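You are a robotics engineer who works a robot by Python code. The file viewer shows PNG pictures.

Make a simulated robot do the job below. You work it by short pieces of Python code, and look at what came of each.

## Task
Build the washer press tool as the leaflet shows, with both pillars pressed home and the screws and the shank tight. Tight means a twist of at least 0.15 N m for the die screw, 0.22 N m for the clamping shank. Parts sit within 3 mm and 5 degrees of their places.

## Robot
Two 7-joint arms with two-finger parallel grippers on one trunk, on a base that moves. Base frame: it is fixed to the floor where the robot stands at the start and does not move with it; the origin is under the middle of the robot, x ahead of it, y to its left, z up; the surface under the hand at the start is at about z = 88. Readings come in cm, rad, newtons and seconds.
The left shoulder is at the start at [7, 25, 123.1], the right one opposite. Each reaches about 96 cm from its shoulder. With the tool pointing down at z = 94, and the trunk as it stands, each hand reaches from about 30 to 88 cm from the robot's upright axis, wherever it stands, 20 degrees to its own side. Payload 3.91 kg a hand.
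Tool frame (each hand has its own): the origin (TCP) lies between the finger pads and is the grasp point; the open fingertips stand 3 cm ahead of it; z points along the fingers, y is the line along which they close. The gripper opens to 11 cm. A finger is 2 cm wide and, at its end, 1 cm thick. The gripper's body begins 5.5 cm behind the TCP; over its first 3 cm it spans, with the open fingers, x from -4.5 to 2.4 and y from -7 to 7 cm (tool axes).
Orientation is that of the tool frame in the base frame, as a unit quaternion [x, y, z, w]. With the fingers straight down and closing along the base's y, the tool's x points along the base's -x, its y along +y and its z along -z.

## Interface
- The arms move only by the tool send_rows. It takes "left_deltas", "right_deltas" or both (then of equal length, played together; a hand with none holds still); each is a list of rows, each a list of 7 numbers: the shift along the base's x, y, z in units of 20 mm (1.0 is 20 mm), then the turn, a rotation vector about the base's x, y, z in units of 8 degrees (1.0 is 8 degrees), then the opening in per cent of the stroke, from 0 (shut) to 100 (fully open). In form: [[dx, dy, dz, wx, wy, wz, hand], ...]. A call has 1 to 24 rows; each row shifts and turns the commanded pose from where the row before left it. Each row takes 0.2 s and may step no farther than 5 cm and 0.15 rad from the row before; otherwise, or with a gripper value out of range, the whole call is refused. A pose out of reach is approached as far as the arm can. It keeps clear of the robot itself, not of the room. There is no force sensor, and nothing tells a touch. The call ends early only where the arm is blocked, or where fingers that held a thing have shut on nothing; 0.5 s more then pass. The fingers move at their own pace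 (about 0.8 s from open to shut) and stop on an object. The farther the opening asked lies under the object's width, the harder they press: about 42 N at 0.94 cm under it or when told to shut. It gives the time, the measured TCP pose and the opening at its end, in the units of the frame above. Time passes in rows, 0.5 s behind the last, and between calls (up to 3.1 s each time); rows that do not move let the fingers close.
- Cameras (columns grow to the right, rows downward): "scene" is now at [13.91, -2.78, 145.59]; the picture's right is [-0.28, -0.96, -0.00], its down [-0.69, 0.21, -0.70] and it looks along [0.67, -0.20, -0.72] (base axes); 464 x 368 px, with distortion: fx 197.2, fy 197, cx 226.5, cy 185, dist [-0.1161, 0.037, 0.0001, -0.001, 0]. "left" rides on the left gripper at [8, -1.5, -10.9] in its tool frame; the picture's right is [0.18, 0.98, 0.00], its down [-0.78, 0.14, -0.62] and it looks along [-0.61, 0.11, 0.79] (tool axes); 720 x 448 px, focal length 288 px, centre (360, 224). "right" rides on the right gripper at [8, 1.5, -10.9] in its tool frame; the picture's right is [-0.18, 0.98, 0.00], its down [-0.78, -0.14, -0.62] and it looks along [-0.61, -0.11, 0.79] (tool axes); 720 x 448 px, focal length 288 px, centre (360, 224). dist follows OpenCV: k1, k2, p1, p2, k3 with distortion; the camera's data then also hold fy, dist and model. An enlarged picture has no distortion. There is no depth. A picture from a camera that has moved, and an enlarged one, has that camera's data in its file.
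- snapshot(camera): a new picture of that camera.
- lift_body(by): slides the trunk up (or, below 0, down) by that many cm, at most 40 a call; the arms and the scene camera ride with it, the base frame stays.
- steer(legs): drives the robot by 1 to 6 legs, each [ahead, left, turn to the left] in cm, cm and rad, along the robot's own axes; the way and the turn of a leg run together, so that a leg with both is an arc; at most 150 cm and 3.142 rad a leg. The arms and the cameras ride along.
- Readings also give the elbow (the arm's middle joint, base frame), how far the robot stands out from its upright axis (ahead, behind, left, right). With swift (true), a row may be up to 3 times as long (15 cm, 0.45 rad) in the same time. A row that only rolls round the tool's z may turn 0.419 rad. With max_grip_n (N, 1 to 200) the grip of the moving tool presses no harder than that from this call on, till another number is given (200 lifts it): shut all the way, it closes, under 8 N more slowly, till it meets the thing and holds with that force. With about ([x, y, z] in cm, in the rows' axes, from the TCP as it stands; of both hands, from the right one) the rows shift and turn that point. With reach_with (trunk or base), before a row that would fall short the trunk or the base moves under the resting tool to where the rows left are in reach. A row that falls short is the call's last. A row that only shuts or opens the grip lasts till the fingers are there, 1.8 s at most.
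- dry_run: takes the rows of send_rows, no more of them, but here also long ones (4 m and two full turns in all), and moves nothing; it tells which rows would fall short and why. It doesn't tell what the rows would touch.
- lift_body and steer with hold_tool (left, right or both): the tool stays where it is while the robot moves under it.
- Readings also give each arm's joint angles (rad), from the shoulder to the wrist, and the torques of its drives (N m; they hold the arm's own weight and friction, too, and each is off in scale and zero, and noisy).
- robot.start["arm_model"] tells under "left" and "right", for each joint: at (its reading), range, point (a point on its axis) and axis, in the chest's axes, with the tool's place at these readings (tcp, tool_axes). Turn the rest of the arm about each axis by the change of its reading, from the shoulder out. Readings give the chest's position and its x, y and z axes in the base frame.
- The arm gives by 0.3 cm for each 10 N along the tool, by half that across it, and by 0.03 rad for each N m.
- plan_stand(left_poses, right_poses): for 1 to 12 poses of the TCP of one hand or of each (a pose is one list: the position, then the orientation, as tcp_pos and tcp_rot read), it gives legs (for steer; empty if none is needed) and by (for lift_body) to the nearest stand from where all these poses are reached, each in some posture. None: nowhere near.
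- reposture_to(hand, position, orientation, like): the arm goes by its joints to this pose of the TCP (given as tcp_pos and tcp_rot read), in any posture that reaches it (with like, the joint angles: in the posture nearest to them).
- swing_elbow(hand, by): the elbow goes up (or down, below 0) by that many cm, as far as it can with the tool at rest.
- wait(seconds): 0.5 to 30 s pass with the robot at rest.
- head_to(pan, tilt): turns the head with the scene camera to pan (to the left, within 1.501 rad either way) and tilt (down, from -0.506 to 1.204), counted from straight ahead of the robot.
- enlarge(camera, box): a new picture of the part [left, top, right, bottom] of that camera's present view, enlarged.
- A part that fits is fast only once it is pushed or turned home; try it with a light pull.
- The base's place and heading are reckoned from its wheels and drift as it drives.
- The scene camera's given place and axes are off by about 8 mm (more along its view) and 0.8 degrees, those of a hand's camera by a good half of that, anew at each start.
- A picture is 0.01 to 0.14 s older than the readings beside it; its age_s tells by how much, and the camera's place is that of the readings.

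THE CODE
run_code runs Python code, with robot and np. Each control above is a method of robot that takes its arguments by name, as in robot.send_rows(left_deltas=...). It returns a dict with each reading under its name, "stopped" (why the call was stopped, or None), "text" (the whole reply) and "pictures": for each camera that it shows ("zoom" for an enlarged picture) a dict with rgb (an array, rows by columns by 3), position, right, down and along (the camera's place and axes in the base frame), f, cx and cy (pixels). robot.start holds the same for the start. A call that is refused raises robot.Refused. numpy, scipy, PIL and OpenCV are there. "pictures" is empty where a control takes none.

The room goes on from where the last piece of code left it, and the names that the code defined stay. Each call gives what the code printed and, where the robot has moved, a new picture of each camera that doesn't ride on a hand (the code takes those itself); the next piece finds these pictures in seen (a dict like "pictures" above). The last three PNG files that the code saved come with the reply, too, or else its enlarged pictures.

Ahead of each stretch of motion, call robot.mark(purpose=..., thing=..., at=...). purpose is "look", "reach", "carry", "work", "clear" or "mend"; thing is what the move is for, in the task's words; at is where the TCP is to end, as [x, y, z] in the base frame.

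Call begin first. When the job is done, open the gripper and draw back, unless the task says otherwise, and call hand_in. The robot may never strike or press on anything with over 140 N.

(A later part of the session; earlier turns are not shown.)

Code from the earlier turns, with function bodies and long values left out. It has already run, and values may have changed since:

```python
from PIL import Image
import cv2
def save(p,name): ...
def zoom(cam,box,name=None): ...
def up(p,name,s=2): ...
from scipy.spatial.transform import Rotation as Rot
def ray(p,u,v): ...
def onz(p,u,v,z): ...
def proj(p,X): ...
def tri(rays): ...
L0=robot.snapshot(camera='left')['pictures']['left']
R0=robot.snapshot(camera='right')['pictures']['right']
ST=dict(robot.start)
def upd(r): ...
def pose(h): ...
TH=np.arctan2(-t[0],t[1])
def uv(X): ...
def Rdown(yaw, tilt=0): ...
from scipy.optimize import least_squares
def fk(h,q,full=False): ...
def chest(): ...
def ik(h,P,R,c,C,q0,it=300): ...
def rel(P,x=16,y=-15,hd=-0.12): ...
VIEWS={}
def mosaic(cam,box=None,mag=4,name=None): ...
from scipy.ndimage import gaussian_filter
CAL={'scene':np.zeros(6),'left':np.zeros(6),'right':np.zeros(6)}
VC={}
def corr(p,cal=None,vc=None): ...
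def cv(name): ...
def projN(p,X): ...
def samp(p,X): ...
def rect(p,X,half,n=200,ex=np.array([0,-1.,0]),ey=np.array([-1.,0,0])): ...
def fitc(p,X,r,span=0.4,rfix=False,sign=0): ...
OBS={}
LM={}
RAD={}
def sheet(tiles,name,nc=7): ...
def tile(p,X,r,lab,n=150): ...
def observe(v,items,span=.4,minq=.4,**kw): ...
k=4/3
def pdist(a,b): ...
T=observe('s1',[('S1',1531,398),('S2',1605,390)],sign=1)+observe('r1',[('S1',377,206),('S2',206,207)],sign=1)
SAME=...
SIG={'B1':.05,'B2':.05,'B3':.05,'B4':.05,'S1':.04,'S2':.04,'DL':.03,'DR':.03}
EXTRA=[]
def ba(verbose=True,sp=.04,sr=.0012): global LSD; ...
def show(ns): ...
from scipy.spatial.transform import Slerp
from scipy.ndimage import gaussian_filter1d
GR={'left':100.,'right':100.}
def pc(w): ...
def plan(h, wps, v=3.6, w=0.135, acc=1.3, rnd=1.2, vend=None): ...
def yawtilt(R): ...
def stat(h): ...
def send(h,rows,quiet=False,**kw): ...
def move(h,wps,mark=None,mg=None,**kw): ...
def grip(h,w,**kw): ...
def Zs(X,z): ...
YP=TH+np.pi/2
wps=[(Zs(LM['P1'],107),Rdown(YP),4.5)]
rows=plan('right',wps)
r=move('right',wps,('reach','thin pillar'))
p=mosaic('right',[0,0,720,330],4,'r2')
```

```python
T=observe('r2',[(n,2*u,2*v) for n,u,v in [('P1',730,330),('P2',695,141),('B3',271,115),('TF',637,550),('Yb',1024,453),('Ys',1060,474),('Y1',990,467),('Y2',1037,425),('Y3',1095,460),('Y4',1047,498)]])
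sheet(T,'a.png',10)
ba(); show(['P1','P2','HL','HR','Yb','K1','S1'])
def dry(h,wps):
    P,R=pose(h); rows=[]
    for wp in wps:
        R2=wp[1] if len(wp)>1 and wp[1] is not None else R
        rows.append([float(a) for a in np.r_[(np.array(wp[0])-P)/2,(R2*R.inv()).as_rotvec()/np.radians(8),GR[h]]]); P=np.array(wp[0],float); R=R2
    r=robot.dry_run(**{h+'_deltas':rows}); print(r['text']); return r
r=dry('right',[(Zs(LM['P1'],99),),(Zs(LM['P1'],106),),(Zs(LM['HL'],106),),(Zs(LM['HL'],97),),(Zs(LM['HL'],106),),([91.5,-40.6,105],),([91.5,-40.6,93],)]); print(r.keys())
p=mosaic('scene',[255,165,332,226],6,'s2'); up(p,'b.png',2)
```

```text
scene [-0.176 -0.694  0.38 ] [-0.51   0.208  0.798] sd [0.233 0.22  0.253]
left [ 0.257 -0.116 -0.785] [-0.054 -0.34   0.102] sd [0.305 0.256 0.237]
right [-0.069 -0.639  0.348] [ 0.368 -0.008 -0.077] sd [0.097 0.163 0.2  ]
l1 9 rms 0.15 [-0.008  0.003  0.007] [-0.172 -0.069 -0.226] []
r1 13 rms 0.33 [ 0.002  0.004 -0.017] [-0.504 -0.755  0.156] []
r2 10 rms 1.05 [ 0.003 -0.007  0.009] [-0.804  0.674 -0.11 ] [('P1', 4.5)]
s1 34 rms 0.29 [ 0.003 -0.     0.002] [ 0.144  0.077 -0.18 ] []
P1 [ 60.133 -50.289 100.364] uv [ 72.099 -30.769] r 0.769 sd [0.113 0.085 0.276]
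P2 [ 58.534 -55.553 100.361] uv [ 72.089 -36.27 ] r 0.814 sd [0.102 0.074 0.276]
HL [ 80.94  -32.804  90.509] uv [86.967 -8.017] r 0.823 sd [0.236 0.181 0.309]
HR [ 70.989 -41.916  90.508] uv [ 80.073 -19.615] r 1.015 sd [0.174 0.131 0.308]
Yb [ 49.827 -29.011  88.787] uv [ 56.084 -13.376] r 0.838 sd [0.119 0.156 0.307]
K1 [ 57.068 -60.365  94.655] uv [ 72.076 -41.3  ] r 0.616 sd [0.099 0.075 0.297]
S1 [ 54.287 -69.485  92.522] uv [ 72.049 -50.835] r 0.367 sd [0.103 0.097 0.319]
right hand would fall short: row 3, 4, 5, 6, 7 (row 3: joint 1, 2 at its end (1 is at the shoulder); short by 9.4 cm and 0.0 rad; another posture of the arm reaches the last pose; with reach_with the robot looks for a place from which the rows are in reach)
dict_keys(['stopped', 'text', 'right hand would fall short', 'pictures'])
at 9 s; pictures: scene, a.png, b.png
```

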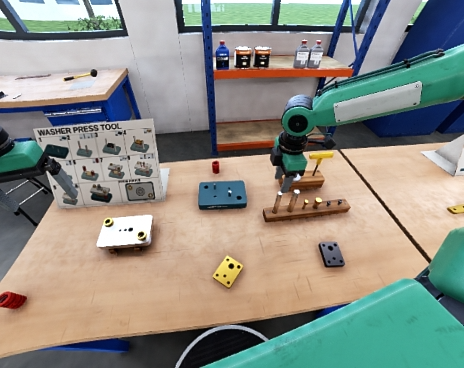

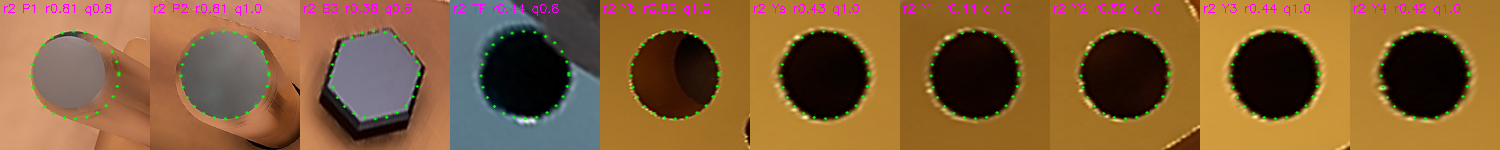

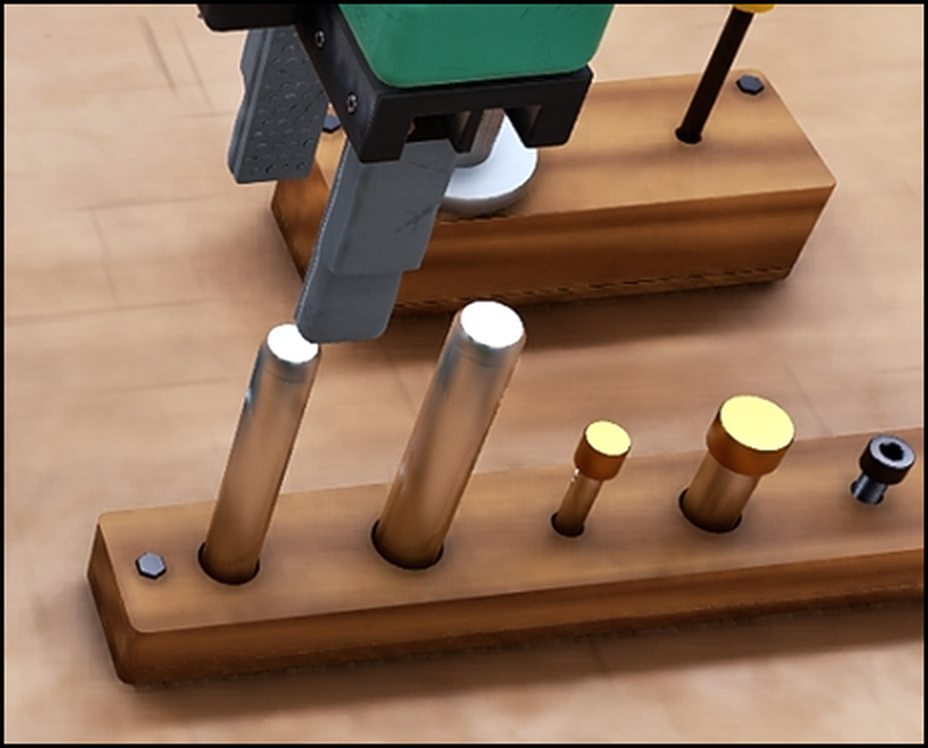

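```python
del OBS[('r2','P1')]; del OBS[('r2','B3')]; ba(); show(['P1','P2','HL'])
print('key',tri([ray(cv('s1'),1412,103),ray(cv('r1'),537,882)]),tri([ray(cv('s1'),1556,92),ray(cv('r1'),216,882)]))
c,C=chest(); qa=np.array(ST['right_joint angles'])
for q0 in ([1.2,.8,-1.2,1.7,1.3,-1.7,-.5],[.6,1.1,-.9,2.1,1.2,-1.7,-.5],[1.7,1,-1.6,2.1,1.6,-1.5,-.5]):
    qb,e=ik('right',Zs(LM['P1'],111),Rdown(YP),c,C,np.array(q0)); print(qb,e,'elbow',c+C@fk('right',qb,True)[2][3])
    for s in np.linspace(0,1,7):
        P,A=fk('right',qa+s*(qb-qa)); print('   ',c+C@P,(C@A)[:,2])
```

```text
scene [-0.13  -0.71   0.442] [-0.508  0.231  0.783] sd [0.234 0.224 0.255]
left [ 0.125 -0.16  -0.807] [-0.031 -0.375  0.084] sd [0.31  0.256 0.237]
right [-0.012 -0.674  0.327] [ 0.303 -0.023 -0.106] sd [0.098 0.163 0.2  ]
l1 9 rms 0.16 [-0.008  0.001  0.007] [-0.183 -0.06  -0.219] []
r1 13 rms 0.11 [0.002 0.006 0.007] [ 0.023 -0.257  0.083] []
r2 8 rms 0.14 [ 0.004 -0.006 -0.015] [-0.374  0.022 -0.034] []
s1 34 rms 0.20 [ 0.003 -0.001  0.002] [ 0.138  0.079 -0.182] []
P1 [ 60.085 -50.283 100.457] uv [ 72.051 -30.777] r 0.670 sd [0.114 0.084 0.278]
P2 [ 58.473 -55.557 100.459] uv [ 72.032 -36.291] r 0.809 sd [0.102 0.074 0.279]
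HL [ 80.82  -32.858  90.631] uv [86.867 -8.104] r 0.820 sd [0.239 0.183 0.315]
key (array([ 69.317, -69.479, 103.218]), [0.063, 0.063]) (array([ 66.328, -77.564, 103.598]), [0.021, 0.021])
[ 1.303  1.06  -1.047  2.111  1.608 -1.883 -0.373] 1.0467635910214345e-05 elbow [ 36.76  -76.702 118.562]
    [ 60.121 -49.974 107.2  ] [ 0.    -0.001 -1.   ]
    [ 57.081 -60.212 110.728] [ 0.044 -0.045 -0.998]
    [ 53.471 -65.311 110.689] [ 0.055  0.007 -0.998]
    [ 52.209 -65.477 108.578] [ 0.049  0.103 -0.994]
    [ 53.845 -61.881 107.006] [ 0.024  0.173 -0.985]
    [ 57.035 -56.227 107.729] [-0.008  0.152 -0.988]
    [ 60.088 -50.286 111.001] [-0.  0. -1.]
[ 1.124  0.991 -0.818  2.111  1.547 -2.007 -0.372] 0.0008399509204053833 elbow [ 37.792 -75.435 114.403]
    [ 60.121 -49.974 107.2  ] [ 0.    -0.001 -1.   ]
    [ 57.166 -59.901 110.612] [ 0.038 -0.047 -0.998]
    [ 53.619 -65.026 110.64 ] [ 0.042 -0.005 -0.999]
    [ 52.207 -65.496 108.647] [ 0.031  0.079 -0.996]
    [ 53.629 -62.269 107.046] [ 0.006  0.144 -0.99 ]
    [ 56.813 -56.729 107.662] [-0.018  0.129 -0.991]
    [ 60.089 -50.286 111.001] [ 0.  0. -1.]
[ 1.76   1.115 -1.596  2.111  1.718 -1.65  -0.395] 1.0178920288554269e-05 elbow [ 35.144 -77.493 126.772]
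    [ 60.121 -49.974 107.2  ] [ 0.    -0.001 -1.   ]
    [ 56.671 -61.261 110.949] [ 0.061 -0.035 -0.998]
    [ 52.843 -66.15  110.362] [ 0.091  0.052 -0.995]
    [ 52.223 -65.087 107.687] [ 0.097  0.185 -0.978]
    [ 54.633 -60.122 106.279] [ 0.063  0.268 -0.962]
    [ 57.777 -54.204 107.52 ] [ 0.009  0.217 -0.976]
    [ 60.088 -50.286 111.001] [-0.  0. -1.]
at 9 s; pictures: none, as the robot has not moved
```

```python
tg=[float(a) for a in Zs(LM['P1'],110.5)]
qb,e=ik('right',tg,Rdown(YP),c,C,np.array([1.45,1.05,-1.25,2.11,1.65,-1.8,-.38]))
robot.mark(purpose='reach',thing='thin pillar',at=tg)
r=upd(robot.reposture_to(hand='right',position=tg,orientation=[float(a) for a in Rdown(YP).as_quat()],like=[float(a) for a in qb])); stat('right'); print(ST['right_elbow'],ST['chest position'])
r=dry('right',[(Zs(LM['P1'],99),),(Zs(LM['P1'],106),),(Zs(LM['HL'],106),),(Zs(LM['HL'],97),),(Zs(LM['HL'],106),),([91.5,-40.6,105],),([91.5,-40.6,93],)])
p=mosaic('right',[0,0,720,330],4,'r3'); up(p,'a.png',.5)
```

```text
t 14.4 right [ 60.06 -50.3  110.5 ] yaw 73.17 lean [-0.137  0.184] gap 4.59 q [1.44, 1.093, -1.229, 2.119, 1.639, -1.794, -0.37] tau [12.08, 2.71, 11.85, 0.05, 0.24, 0.03, 0.01] 
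[36.01, -77.37, 121.49] [16.65, -15.16, 123.3]
every row is in reach
at 14 s; pictures: scene, a.png
```

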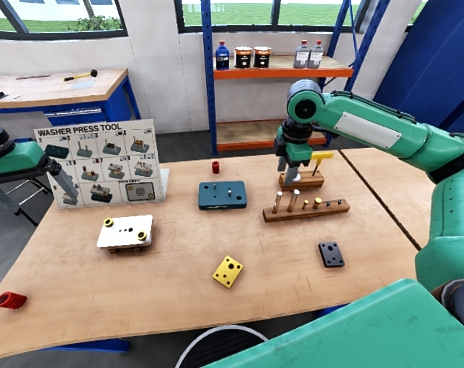

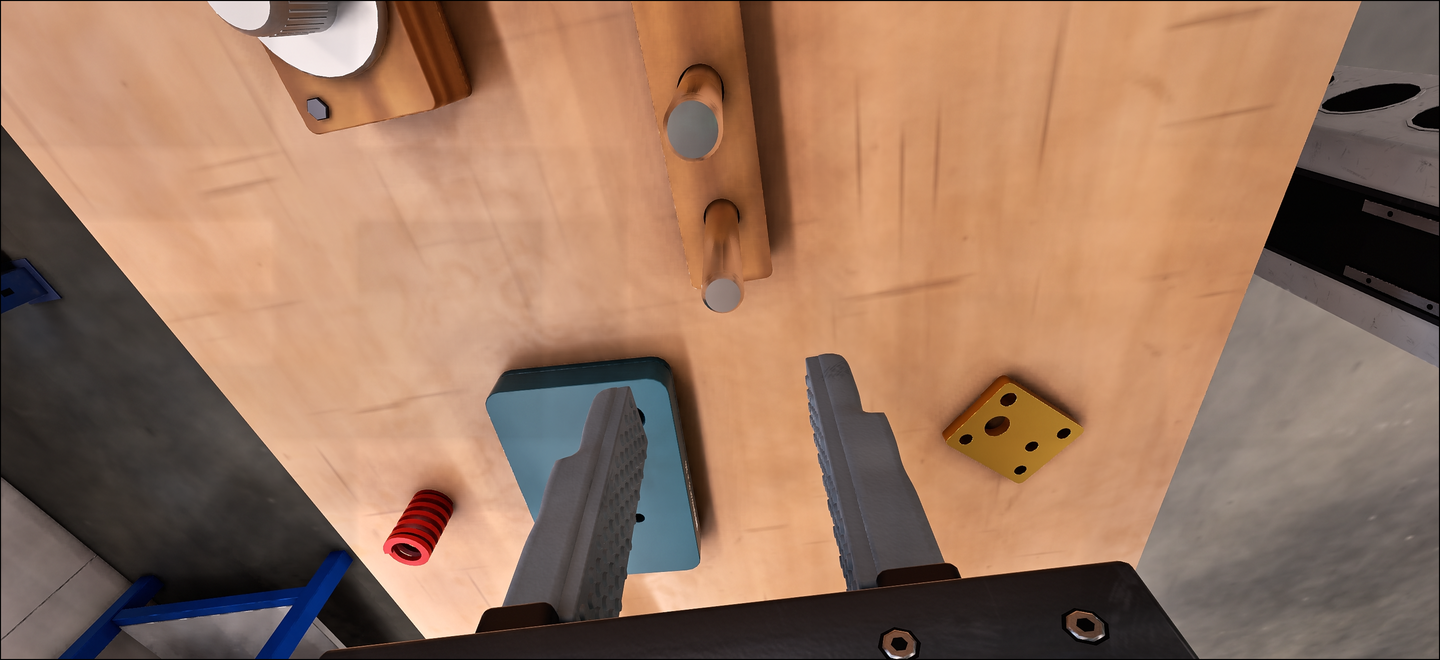

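```python
T=observe('r3',['P1','P2','Yb','Ys','Y1','Y2','Y3','Y4'],span=.2)+observe('r2',['P1'],span=.15)
sheet(T,'a.png',10); ba(); show(['P1','P2','HL'])
def tool(v):
    p=VIEWS[v]; h=p['cam']; P=np.array(p['st'][h+'_tcp_pos'],float); R=Rot.from_quat(p['st'][h+'_tcp_rot']); vc=VC.get(v,np.zeros(6))
    return P+vc[:3],Rot.from_rotvec(vc[3:])*R
for v in ['r1','r2','r3']:
    p=VIEWS[v]; P=np.array(p['st']['right_tcp_pos']); R=Rot.from_quat(p['st']['right_tcp_rot']); print(R.inv().apply(p['position']-P),R.inv().apply([p['right'],p['down'],p['along']]).ravel())
def draw(p,polys,center=None,half=None,name='b.png',out=900,cols=None):
    allp=np.vstack([projN(p,np.atleast_2d(x)) for x in polys])
    cc=projN(p,center) if center is not None else (allp.min(0)+allp.max(0))/2
    hp=half*p['f']/((np.array(center)-p['position'])@p['along']) if half else (allp.max(0)-allp.min(0)).max()*.65
    s=out/(2*hp); M=np.array([[s,0,out/2-s*cc[0]],[0,s,out/2-s*cc[1]]]); im=cv2.warpAffine(p['rgb'],M,(out,out),flags=cv2.INTER_CUBIC)
    cols=cols or [(0,255,0),(255,0,255),(0,255,255),(255,255,0),(255,60,60)]
    for i,x in enumerate(polys):
        m=(projN(p,np.atleast_2d(x))-cc)*s+out/2
        for a in m: cv2.circle(im,(int(a[0]*16),int(a[1]*16)),18,cols[i%len(cols)],-1,cv2.LINE_AA,4)
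    if name: Image.fromarray(im).save(name)
    q=dict(p); q.update(rgb=im,f=p['f']*s,cx=(p['cx']-cc[0])*s+out/2,cy=(p['cy']-cc[1])*s+out/2); return q
def circ(X,r,n=40,R=None):
    a=np.linspace(0,2*np.pi,n,endpoint=False); d=r*np.stack([np.cos(a),np.sin(a),0*a],1); return np.array(X)+(R.apply(d) if R is not None else d)
def line(*Xs,n=15): return np.vstack([np.linspace(Xs[i],Xs[i+1],n) for i in range(len(Xs)-1)])
def fingers(P,R,g): return [P+R.apply(line([1,s*g/2,-2],[1,s*g/2,3],[-1,s*g/2,3],[-1,s*g/2,-2],n=21)) for s in(1,-1)]
P,R=tool('r3'); q=draw(cv('r3'),fingers(P,R,4.59),out=1100)
p=mosaic('scene',[255,155,332,216],6,'s3'); q2=draw(cv('s3'),fingers(P,R,4.59),name='c.png')
```

```text
scene [-0.08  -0.677  0.5  ] [-0.464  0.271  0.783] sd [0.231 0.221 0.251]
left [-0.016 -0.213 -0.828] [-0.026 -0.431  0.079] sd [0.301 0.254 0.236]
right [ 0.004 -0.704  0.254] [ 0.248 -0.024 -0.143] sd [0.092 0.161 0.198]
l1 9 rms 0.18 [-0.009 -0.001  0.007] [-0.197 -0.066 -0.226] []
r1 13 rms 0.13 [0.001 0.008 0.013] [ 0.123 -0.135 -0.38 ] []
r2 9 rms 0.25 [-0.029  0.032 -0.055] [-0.448 -0.47  -0.591] []
r3 8 rms 0.18 [ 0.035 -0.039  0.034] [0.205 0.333 1.035] []
s1 34 rms 0.20 [ 0.003 -0.001  0.001] [ 0.127  0.072 -0.189] []
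P1 [ 60.01  -50.3   100.551] uv [ 71.984 -30.815] r 0.662 sd [0.109 0.081 0.274]
P2 [ 58.396 -55.567 100.554] uv [ 71.962 -36.323] r 0.802 sd [0.097 0.07  0.274]
HL [ 80.691 -32.937  90.761] uv [86.766 -8.217] r 0.817 sd [0.232 0.178 0.306]
[  8.124   1.633 -10.83 ] [-0.18   0.984 -0.    -0.775 -0.142 -0.616 -0.606 -0.111  0.788]
[  8.133   1.394 -10.99 ] [-0.178  0.984 -0.002 -0.775 -0.141 -0.617 -0.607 -0.108  0.787]
[  8.031   1.421 -10.875] [-0.179  0.984 -0.001 -0.777 -0.142 -0.614 -0.604 -0.11   0.79 ]
at 14 s; pictures: a.png, b.png, c.png
```

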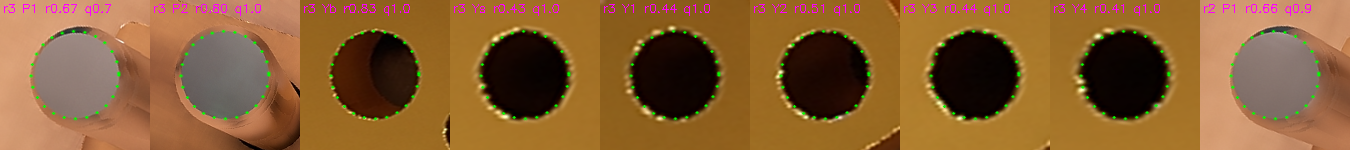

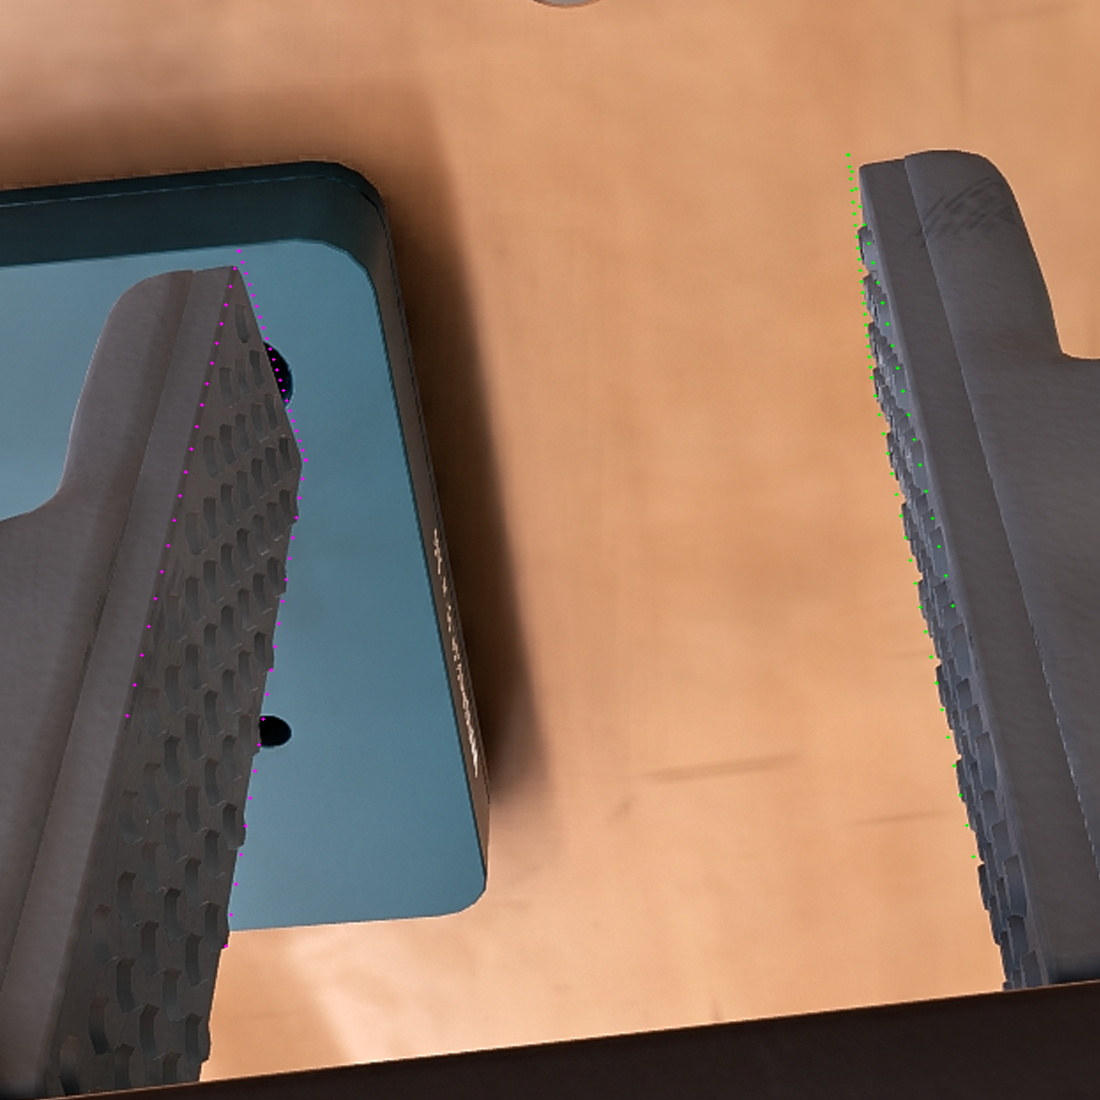

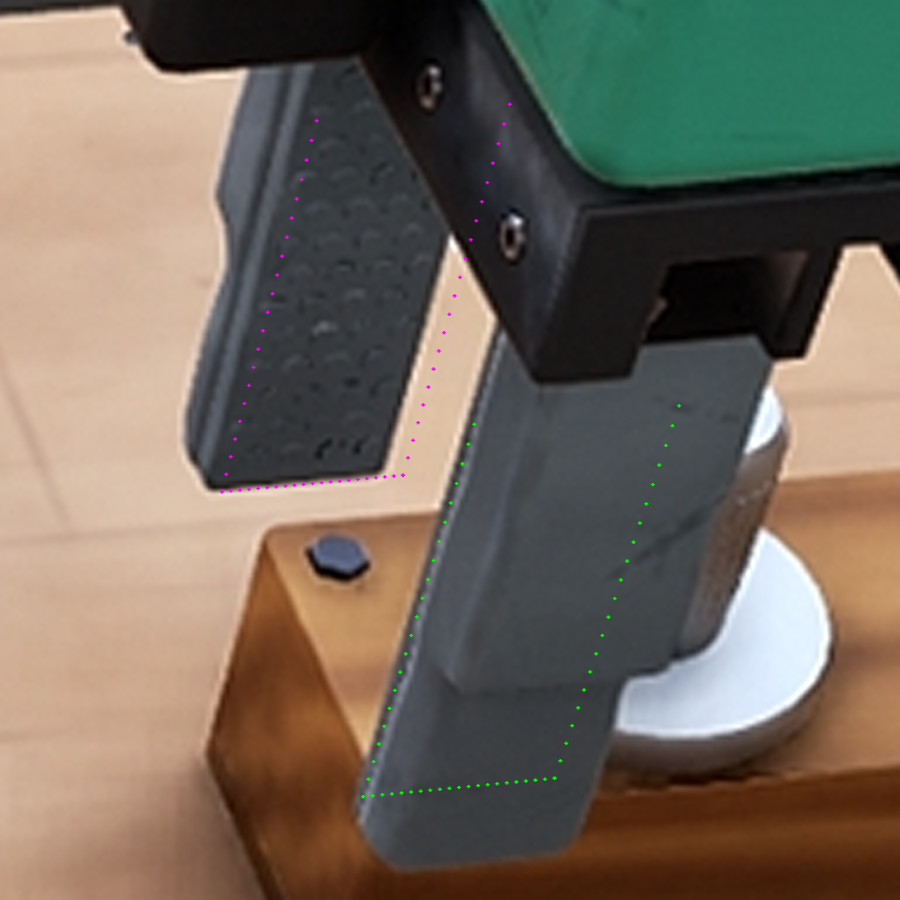

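```python
r=robot.snapshot(camera='right'); print(r.keys(),r['text']); print({k:v for k,v in r['pictures']['right'].items() if k!='rgb'}); print(VIEWS['r3']['position'])
for v in ['r1','r2','r3','l1']:
    p=VIEWS[v]; h=p['cam']; s=p['st']; P,A=fk(h,s[h+'_joint angles']); c_=np.array(s['chest position']); C_=np.array(s['chest axes']).T
    R=Rot.from_matrix(C_@A); P=c_+C_@P; print(v,'fk-read',P-s[h+'_tcp_pos'],'cam in fk tool',R.inv().apply(p['position']-P))
for p,h in ((R0,'right'),(L0,'left')):
    P=np.array(robot.start[h+'_tcp_pos']); R=Rot.from_quat(robot.start[h+'_tcp_rot']); print(R.inv().apply(p['position']-P),R.inv().apply([p['right'],p['down'],p['along']]).ravel())
p=VIEWS['l1'];P=np.array(p['st']['left_tcp_pos']); R=Rot.from_quat(p['st']['left_tcp_rot']); print(R.inv().apply(p['position']-P),R.inv().apply([p['right'],p['down'],p['along']]).ravel())
```

```text
dict_keys(['stopped', 'text', 'taken', 'pictures']) taken
{'position': array([ 56.4 , -57.61, 121.36]), 'right': array([-0.89 ,  0.457,  0.004]), 'down': array([0.362, 0.7  , 0.615]), 'along': array([ 0.278,  0.549, -0.788]), 'f': 288.5, 'cx': 360.0, 'cy': 224.0, 'age_s': 0.107}
[ 56.4  -57.61 121.36]
r1 fk-read [-0.295  0.333  0.255] cam in fk tool [  7.744   1.295 -10.616]
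r2 fk-read [-0.289  0.226  0.1  ] cam in fk tool [  8.275   1.06  -10.881]
r3 fk-read [-0.182  0.121  0.255] cam in fk tool [  8.131   1.176 -10.596]
l1 fk-read [-0.29   0.142  0.15 ] cam in fk tool [  7.761  -1.527 -10.707]
[  8.112   1.352 -10.871] [-0.179  0.984  0.002 -0.775 -0.14  -0.616 -0.606 -0.111  0.788]
[  7.988  -1.33  -10.916] [ 0.179  0.984 -0.002 -0.776  0.14  -0.615 -0.605  0.111  0.789]
[  8.113  -1.393 -10.826] [ 0.179  0.984  0.001 -0.775  0.142 -0.616 -0.606  0.11   0.788]
at 14 s; pictures: none, as the robot has not moved
```

```python
def ortho(A): u_,_,vt=np.linalg.svd(np.array(A,float)); return u_@vt
MOUNT={'right':(np.array([8.03,1.47,-10.89]),ortho(np.array([[-.179,.984,0],[-.7755,-.141,-.6155],[-.6057,-.110,.788]]).T)),
       'left':(np.array([8.03,-1.47,-10.89]),ortho(np.array([[.179,.984,0],[-.7755,.141,-.6155],[-.6057,.110,.788]]).T))}
def tool(v):
    p=corr(VIEWS[v],np.zeros(6),VC.get(v)); t,A=MOUNT[p['cam']]; R=np.array([p['right'],p['down'],p['along']]).T@A.T
    return p['position']-R@t,Rot.from_matrix(R)
def cmp(v):
    p=VIEWS[v]; h=p['cam']; P,R=tool(v); y,t=yawtilt(R)
    print(v,'vision tool',P,'yaw %.2f'%y,t,'| minus reading',P-p['st'][h+'_tcp_pos'],(R*Rot.from_quat(p['st'][h+'_tcp_rot']).inv()).as_rotvec()*1e3,'| minus cam',VC[v][:3],VC[v][3:]*1e3)
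ba(False,.08,.0015); show(['P1'])
for v in ['r1','r2','r3']: cmp(v)
# CMD: my own tally of the commanded pose
CMD={'right':(np.array(tg),Rdown(YP)),'left':pose('left')}
_pose=pose
def read(h): return _pose(h)
def pose(h): return CMD[h]
def stat(h):
    P,R=read(h); y,t=yawtilt(R); print('t',ST['t'],h,P,'-cmd',P-CMD[h][0],'yaw %.2f'%y,'lean',t,'rot-cmd',np.degrees((R*CMD[h][1].inv()).as_rotvec()),'gap',ST[h+'_finger_gap'],'\n   q',ST[h+'_joint angles'],'tau',ST[h+'_joint torques'],'STOP '+str(ST['stopped']) if ST['stopped'] else '')
def send(h,rows,quiet=False,**kw):
    nch=int(np.ceil(len(rows)/24))
    for ch in np.array_split(np.array(rows,float),nch):
        r=upd(robot.send_rows(**{h+'_deltas':ch.tolist()},**kw)); GR[h]=float(ch[-1][6]); P,R=CMD[h]
        for a in ch: P=P+2*a[:3]; R=Rot.from_rotvec(a[3:6]*np.radians(8))*R
        CMD[h]=(P,R)
        if r['stopped']: print(r['text']); CMD[h]=read(h); break
    if not quiet: stat(h)
    return r
def move(h,wps,mark=None,mg=None,quiet=False,**kw):
    if mark: robot.mark(purpose=mark[0],thing=mark[1],at=[float(a) for a in wps[-1][0]])
    return send(h,plan(h,wps,**kw),quiet,**({'max_grip_n':mg} if mg else {}))
r=move('right',[(Zs(LM['P1'],99.6),None,3.2)],('reach','thin pillar'))
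p=mosaic('right',[0,0,720,330],4,'r4'); up(p,'a.png',.5)
p=mosaic('scene',[190,155,360,300],6,'s4')
```

```text
P1 [ 60.077 -50.278 100.517] uv [ 72.042 -30.774] r 0.664 sd [0.129 0.1   0.279]
r1 vision tool [ 51.643 -75.689 113.642] yaw -6.74 [-0.065  0.138] | minus reading [-0.067  0.191 -0.028] [ 0.289 -0.746 -1.507] | minus cam [0.004 0.025 0.027] [ 0.062 -0.112 -0.34 ]
r2 vision tool [ 60.412 -50.27  107.116] yaw 73.02 [-0.051  0.107] | minus reading [ 0.002 -0.07   0.016] [1.863 0.886 0.291] | minus cam [-0.021  0.025 -0.094] [-0.157 -0.365 -0.516]
r3 vision tool [ 60.13  -50.386 110.5  ] yaw 73.19 [-0.253  0.077] | minus reading [ 0.07  -0.086 -0.   ] [-1.875  2.03   0.399] | minus cam [ 0.038 -0.05   0.035] [-0.127  0.262  0.971]
t 16.0 right [ 60.25 -50.45  99.62] -cmd [ 0.173 -0.172  0.02 ] yaw 73.26 lean [-0.412 -0.021] rot-cmd [-0.021  0.412  0.054] gap 3.17 
   q [1.286, 1.11, -1.358, 2.128, 1.442, -1.604, -0.394] tau [11.57, 4.98, 11.64, 1.92, 0.0, 0.21, 0.01]
at 16 s; pictures: scene, a.png
```

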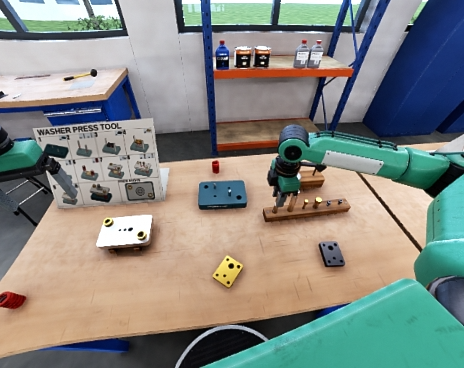

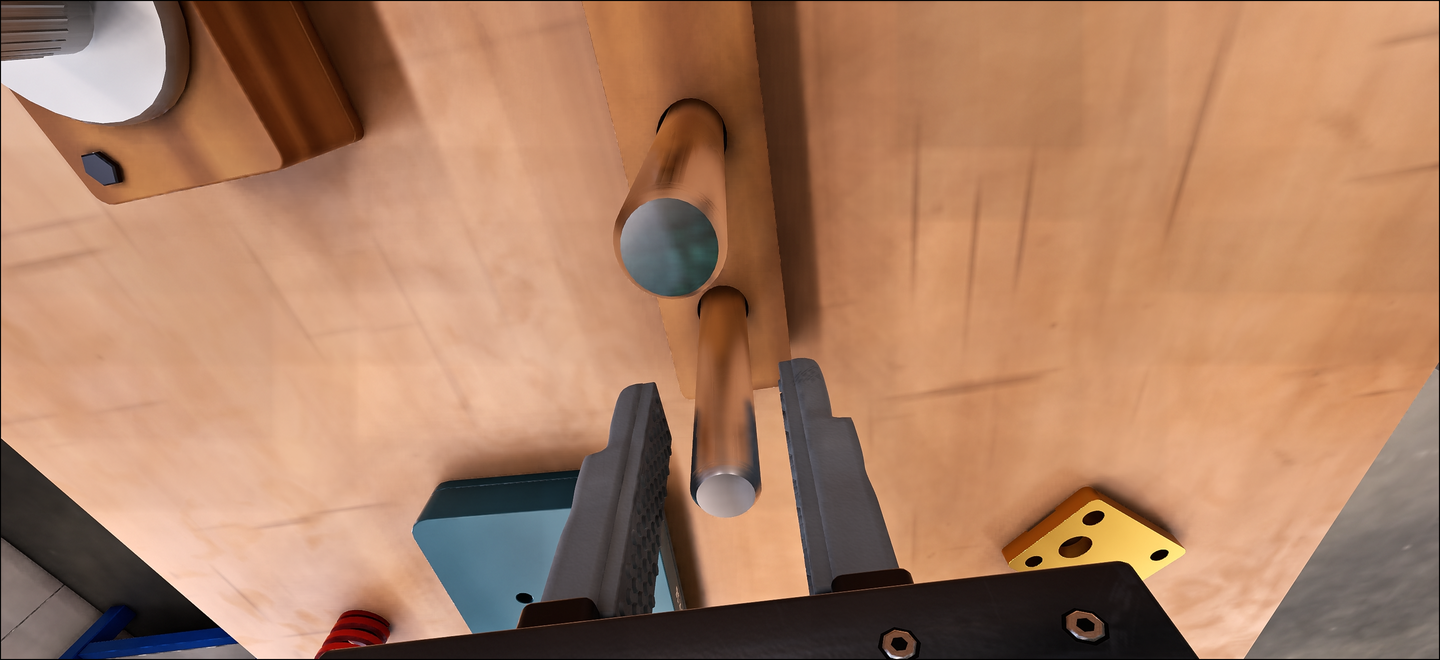

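```python
T=observe('r4',['P1','P2','Yb','Y1','Y2','Y3','TB'],span=.2)
T+=observe('s4',['HL','HR','TF','TB','Yb','Ys','Y1','Y2','Y3','Y4','K1','K2','Db','Ds','D1','D2','D3','D4'],span=.3,minq=.7)
sheet(T,'a.png',9); ba(True,.08,.0015); show(['P1','P2','HL'])
for v in ['r1','r2','r3','r4']: cmp(v)
def intool(v,X): P,R=tool(v); return R.inv().apply(np.array(X)-P)
print(intool('r4',LM['P1']))
```

```text
scene [-0.14  -0.648  0.427] [-0.431  0.268  0.769] sd [0.229 0.222 0.251]
left [ 0.021 -0.2   -0.795] [-0.069 -0.406  0.062] sd [0.283 0.255 0.239]
right [-0.032 -0.669  0.264] [ 0.249 -0.022 -0.129] sd [0.101 0.168 0.202]
l1 9 rms 0.20 [-0.034 -0.001  0.026] [-0.303 -0.146 -0.327] []
r1 13 rms 0.12 [0.003 0.028 0.025] [-0.059 -0.15  -0.128] []
r2 9 rms 0.20 [-0.03   0.023 -0.072] [-0.085 -0.481 -0.325] []
r3 8 rms 0.13 [ 0.034 -0.052  0.045] [0.004 0.379 1.136] []
r4 7 rms 0.15 [ 0.017  0.003 -0.031] [-0.196  0.144 -0.584] []
s1 34 rms 0.21 [ 0.049 -0.025 -0.016] [ 0.137  0.22  -0.445] []
s4 18 rms 0.14 [-0.038  0.023  0.021] [ 0.053 -0.118  0.155] []
P1 [ 60.058 -50.289 100.539] uv [ 72.027 -30.79 ] r 0.657 sd [0.114 0.096 0.266]
P2 [ 58.444 -55.561 100.541] uv [ 72.005 -36.303] r 0.801 sd [0.106 0.09  0.266]
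HL [ 80.757 -32.915  90.744] uv [86.823 -8.176] r 0.822 sd [0.216 0.177 0.292]
r1 vision tool [ 51.642 -75.686 113.64 ] yaw -6.73 [-0.063  0.131] | minus reading [-0.068  0.194 -0.03 ] [ 0.168 -0.783 -1.295] | minus cam [0.003 0.028 0.025] [-0.059 -0.15  -0.128]
r2 vision tool [ 60.403 -50.272 107.138] yaw 73.03 [-0.044  0.111] | minus reading [-0.007 -0.072  0.038] [1.936 0.77  0.482] | minus cam [-0.03   0.023 -0.072] [-0.085 -0.481 -0.325]
r3 vision tool [ 60.125 -50.388 110.511] yaw 73.20 [-0.26   0.084] | minus reading [ 0.065 -0.088  0.011] [-1.744  2.146  0.563] | minus cam [ 0.034 -0.052  0.045] [0.004 0.379 1.136]
r4 vision tool [ 60.097 -50.428  99.68 ] yaw 73.24 [-0.264 -0.11 ] | minus reading [-0.153  0.022  0.06 ] [-1.556 -2.587 -0.277] | minus cam [ 0.017  0.003 -0.031] [-0.196  0.144 -0.584]
[-0.12   0.081 -0.859]
at 16 s; pictures: a.png
```

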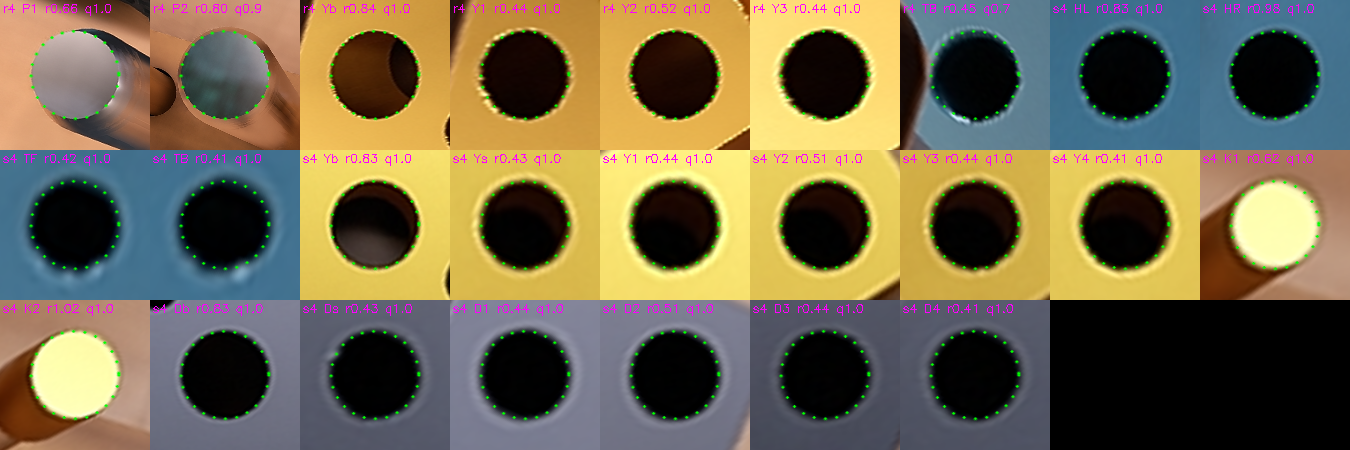

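```python
r=grip('right',0)
p=mosaic('right',[180,30,620,330],4,'r5')
P=CMD['right'][0]
r=move('right',[(Zs(P,107.2),),(Zs(LM['HL'],106.2),)],('carry','thin pillar'),rnd=1.3)
p=mosaic('right',[0,0,720,330],4,'r6'); up(p,'a.png',.5)
p=mosaic('scene',[175,125,360,300],6,'s6'); q=draw(cv('s6'),[circ(LM['HL'],.82)],Zs(LM['HL'],95),10)
```

```text
t 16.5 right [ 60.26 -50.44  99.62] -cmd [ 0.183 -0.162  0.02 ] yaw 73.26 lean [-0.412 -0.021] rot-cmd [-0.021  0.412  0.054] gap 1.51 
   q [1.286, 1.108, -1.358, 2.126, 1.443, -1.604, -0.394] tau [12.3, 4.18, 11.32, 1.65, 0.07, 0.12, 0.11] 
t 19.6 right [ 80.68 -32.82 106.28] -cmd [-0.077  0.095  0.08 ] yaw 73.17 lean [-0.068  0.092] rot-cmd [ 0.092  0.068 -0.038] gap 1.51 
   q [1.477, 0.429, -1.365, 1.442, 1.461, -1.719, -0.401] tau [20.0, 0.13, 13.6, 1.68, 0.04, 0.2, 0.06]
at 20 s; pictures: scene, a.png, b.png
```

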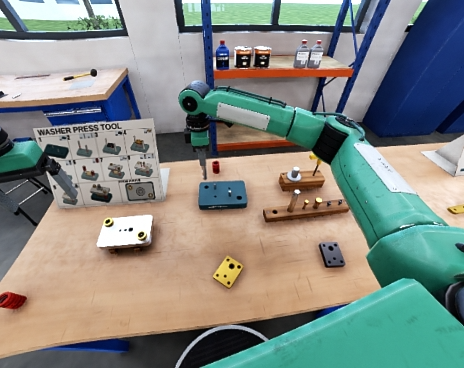

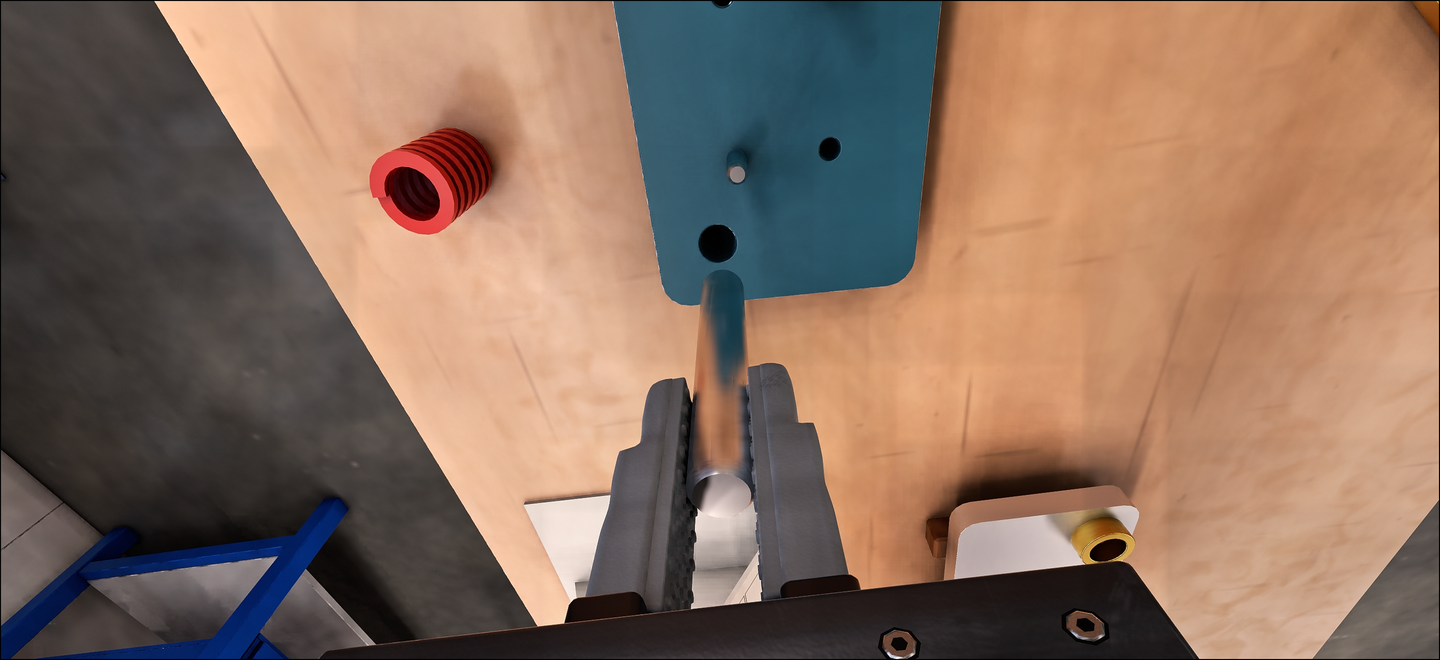

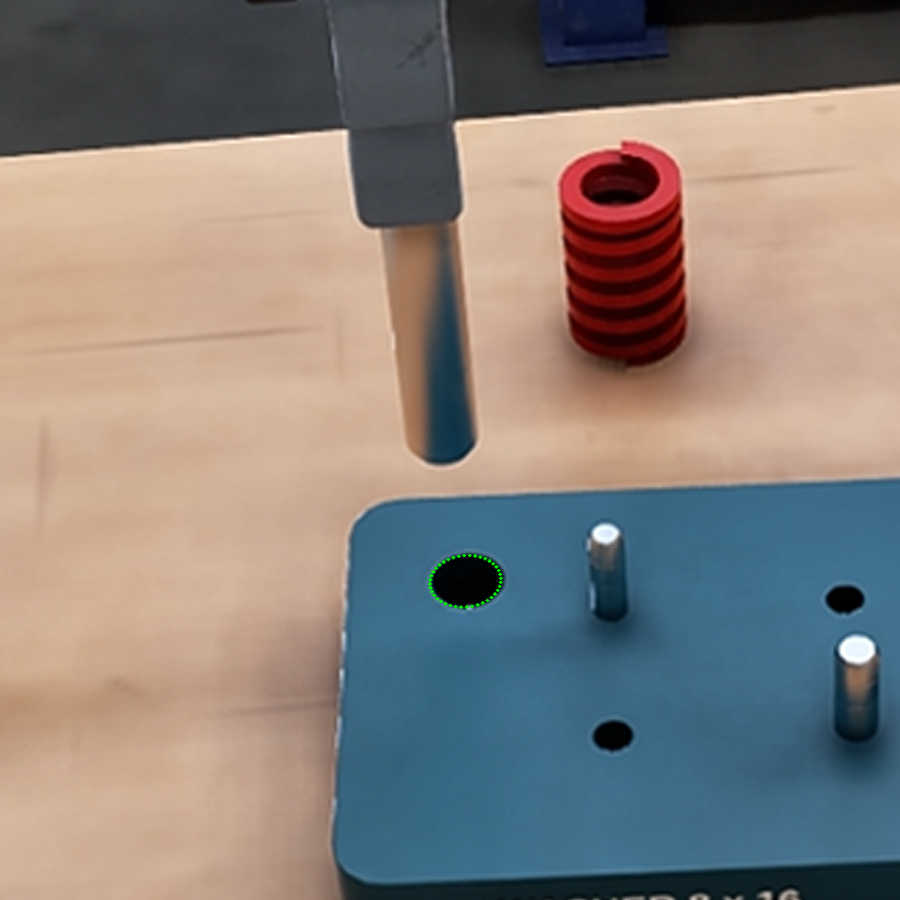

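```python
T=observe('r6',['HL','TF','DL',('UR',1109,549),('G2',2*412,2*193,92.5,1.05)][:3]+[('UR',2218,1098),('G2',824,386,92.5,1.05)],span=.3)
T+=observe('s6',['HL','HR','TF','TB','DL','DR','Yb','Ys','Y1','Y2','Y3','Y4','K1','K2','P2','Db','Ds','D1','D2','D3','D4'],span=.3,minq=.7)
T+=observe('r5',['P2','Yb','Y1','Y2','Y3','TB'],span=.2)
sheet(T,'a.png',9); ba(True,.06,.0012); show(['HL','HR','DL','DR','TF','TB','G2']); cmp('r5');cmp('r6')
def unit(a): return a/np.linalg.norm(a,axis=-1,keepdims=True)
def sil(p,A,B,r,n=20,sides=(1,-1)):
    ax=unit(B-A); e=p['position']-A; e=e-ax*(e@ax); d=np.linalg.norm(e); e/=d; nn=np.cross(ax,e); C=np.linspace(A,B,n); X=[];N=[]
    for s in sides:
        m=s*nn*np.sqrt(1-(r/d)**2)+e*r/d; X.append(C+r*m); N.append(np.tile(ax*s,(n,1)))
    return np.vstack(X),np.vstack(N)
def arc(p,A,ax,r,a0=-70,a1=70,n=20):
    e=p['position']-A; e=unit(e-ax*(e@ax)); nn=np.cross(ax,e); a=np.radians(np.linspace(a0,a1,n))[:,None]
    return A+r*(np.cos(a)*e+np.sin(a)*nn),-np.sin(a)*e+np.cos(a)*nn
def seg(A,B,n=20): A=np.array(A,float);B=np.array(B,float); return np.linspace(A,B,n),np.tile(unit(B-A),(n,1))
def cat(*L): return np.vstack([a for a,b in L]),np.vstack([b for a,b in L])
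def efit(model,x0,views,sig,ranges=(.25,.12,.06),name='b.png',out=700):
    x=np.array(x0,float); x0=x.copy(); Ps={v:cv(v) for v in views}
    for rg in ranges:
        E={}
        for v,p in Ps.items():
            X,Tn=model(x,p); m=projN(p,X); t=unit(projN(p,X+.01*Tn)-m); nr=np.c_[-t[:,1],t[:,0]]; sc=p['f']/((X-p['position'])@p['along']).mean()
            k=max(2.,rg*sc); o=np.arange(-k-3,k+3.01,.25); acc=0
            for dt in(-2,-1,0,1,2):
                g=(m[:,None]+nr[:,None]*o[None,:,None]+t[:,None]*dt*max(.5,sc/60)).astype(np.float32); acc=acc+cv2.remap(p['rgb'],g[...,0],g[...,1],cv2.INTER_CUBIC).astype(float)/5
            G=np.linalg.norm(gaussian_filter1d(np.sqrt(acc+30),3,axis=1,order=1),axis=2)*(abs(o)<=k)*(1-.3*(o/k)**2)
            E[v]=(m+nr*o[G.argmax(1)][:,None],nr,np.clip(G.max(1)/.15,0,1)/np.hypot(.4,.008*sc))
        def f(x): return np.concatenate([((projN(Ps[v],model(x,Ps[v])[0])-e)*nr).sum(1)*w for v,(e,nr,w) in E.items()])
        def g(x): r=f(x); return np.r_[np.sign(r)*np.sqrt(2*np.log1p(r*r/2)),(x-x0)/np.array(sig)]
        s=least_squares(g,x,x_scale=np.minimum(sig,.1)); x=s.x
    r=f(x); print('fit',x,'inl %.2f'%(abs(r)<2).mean(),'sd',np.sqrt(np.diag(np.linalg.inv(s.jac.T@s.jac))))
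    if name: Image.fromarray(np.hstack([draw(p,[model(x,p)[0]],name=None,out=out)['rgb'] for p in Ps.values()])).save(name)
    return x
def pilmodel(x,p):
    A=x[:3]; ax=unit(np.array([x[3],x[4],1])); r=x[5]
    L=[sil(p,A+ax*.7,A+ax*(5.5 if p['cam']=='scene' else 7),r),arc(p,A+(0 if p['cam']=='scene' else .1)*ax,ax,r-.15+(0 if p['cam']=='scene' else .04),-45,45)]
    if p['cam']!='scene': L.append(arc(p,A+ax*x[6],ax,r-.15,0,350,30))
    return cat(*L)
P,R=tool('r6'); print(P)
x=efit(pilmodel,[P[0],P[1],95.2,0,0,.8,12],['r6','s6'],[1,1,1,.05,.05,.05,.5],ranges=(.4,.25,.12,.06))
print('tip-hole',x[:3]-LM['HL'],'in tool',intool('r6',x[:3]),intool('r6',x[:3]+x[6]*unit(np.array([x[3],x[4],1]))))
```

```text
scene [-0.072 -0.607  0.456] [-0.415  0.247  0.701] sd [0.172 0.195 0.199]
left [-0.038 -0.304 -0.847] [-0.05  -0.454  0.002] sd [0.162 0.211 0.218]
right [ 0.007 -0.648  0.229] [ 0.258  0.021 -0.179] sd [0.07  0.157 0.194]
l1 9 rms 0.26 [-0.022 -0.003  0.014] [-0.238 -0.1   -0.191] []
r1 13 rms 0.14 [0.003 0.02  0.013] [-0.095 -0.01   0.009] []
r2 9 rms 0.20 [-0.038  0.027 -0.069] [-0.121 -0.376 -0.184] []
r3 8 rms 0.15 [ 0.026 -0.047  0.039] [-0.007  0.461  1.248] []
r4 7 rms 0.15 [ 0.008  0.006 -0.015] [-0.097  0.23  -0.423] []
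r5 6 rms 0.07 [ 0.002  0.006 -0.005] [ 0.054 -0.177 -0.527] []
r6 5 rms 0.22 [ 0.015 -0.007  0.02 ] [ 0.077 -0.071 -0.019] []
s1 34 rms 0.24 [ 0.047 -0.032 -0.031] [ 0.001  0.06  -0.462] []
s4 18 rms 0.15 [-0.031  0.009  0.011] [ 0.025 -0.115  0.132] []
s6 21 rms 0.12 [-0.011  0.022  0.023] [0.087 0.12  0.16 ] []
HL [ 80.609 -32.935  90.846] uv [86.687 -8.238] r 0.830 sd [0.109 0.106 0.251]
HR [ 70.75  -41.99   90.845] uv [ 79.865 -19.756] r 0.995 sd [0.089 0.084 0.251]
DL [ 78.403 -35.615  93.366] uv [ 85.349 -11.441] r 0.291 sd [0.104 0.1   0.249]
DR [ 72.94  -39.298  93.365] uv [ 81.184 -16.546] r 0.402 sd [0.095 0.09  0.249]
TF [ 74.868 -34.268  90.848] uv [ 81.576 -11.173] r 0.429 sd [0.099 0.096 0.251]
TB [ 76.498 -40.655  90.849] uv [ 84.982 -16.816] r 0.438 sd [0.099 0.094 0.251]
G2 [ 90.201 -40.568  92.5  ] uv [ 98.076 -12.774] r 1.021 sd [2.812 0.118 5.   ]
r5 vision tool [ 60.102 -50.414  99.703] yaw 73.24 [-0.304 -0.087] | minus reading [-0.158  0.026  0.083] [-1.152 -1.895 -0.282] | minus cam [ 0.002  0.006 -0.005] [ 0.054 -0.177 -0.527]
r6 vision tool [ 80.573 -32.859 106.24 ] yaw 73.26 [-0.117  0.066] | minus reading [-0.107 -0.039 -0.04 ] [-0.458  0.85   1.595] | minus cam [ 0.015 -0.007  0.02 ] [ 0.077 -0.071 -0.019]
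[ 80.573 -32.859 106.24 ]
fit [ 80.492 -32.772  95.414   0.009   0.007   0.802  11.647] inl 0.87 sd [0.004 0.005 0.012 0.001 0.001 0.002 0.025]
tip-hole [-0.118  0.163  4.568] in tool [-0.054  0.078 10.826] [-0.171  0.028 -0.82 ]
at 20 s; pictures: a.png, b.png
```

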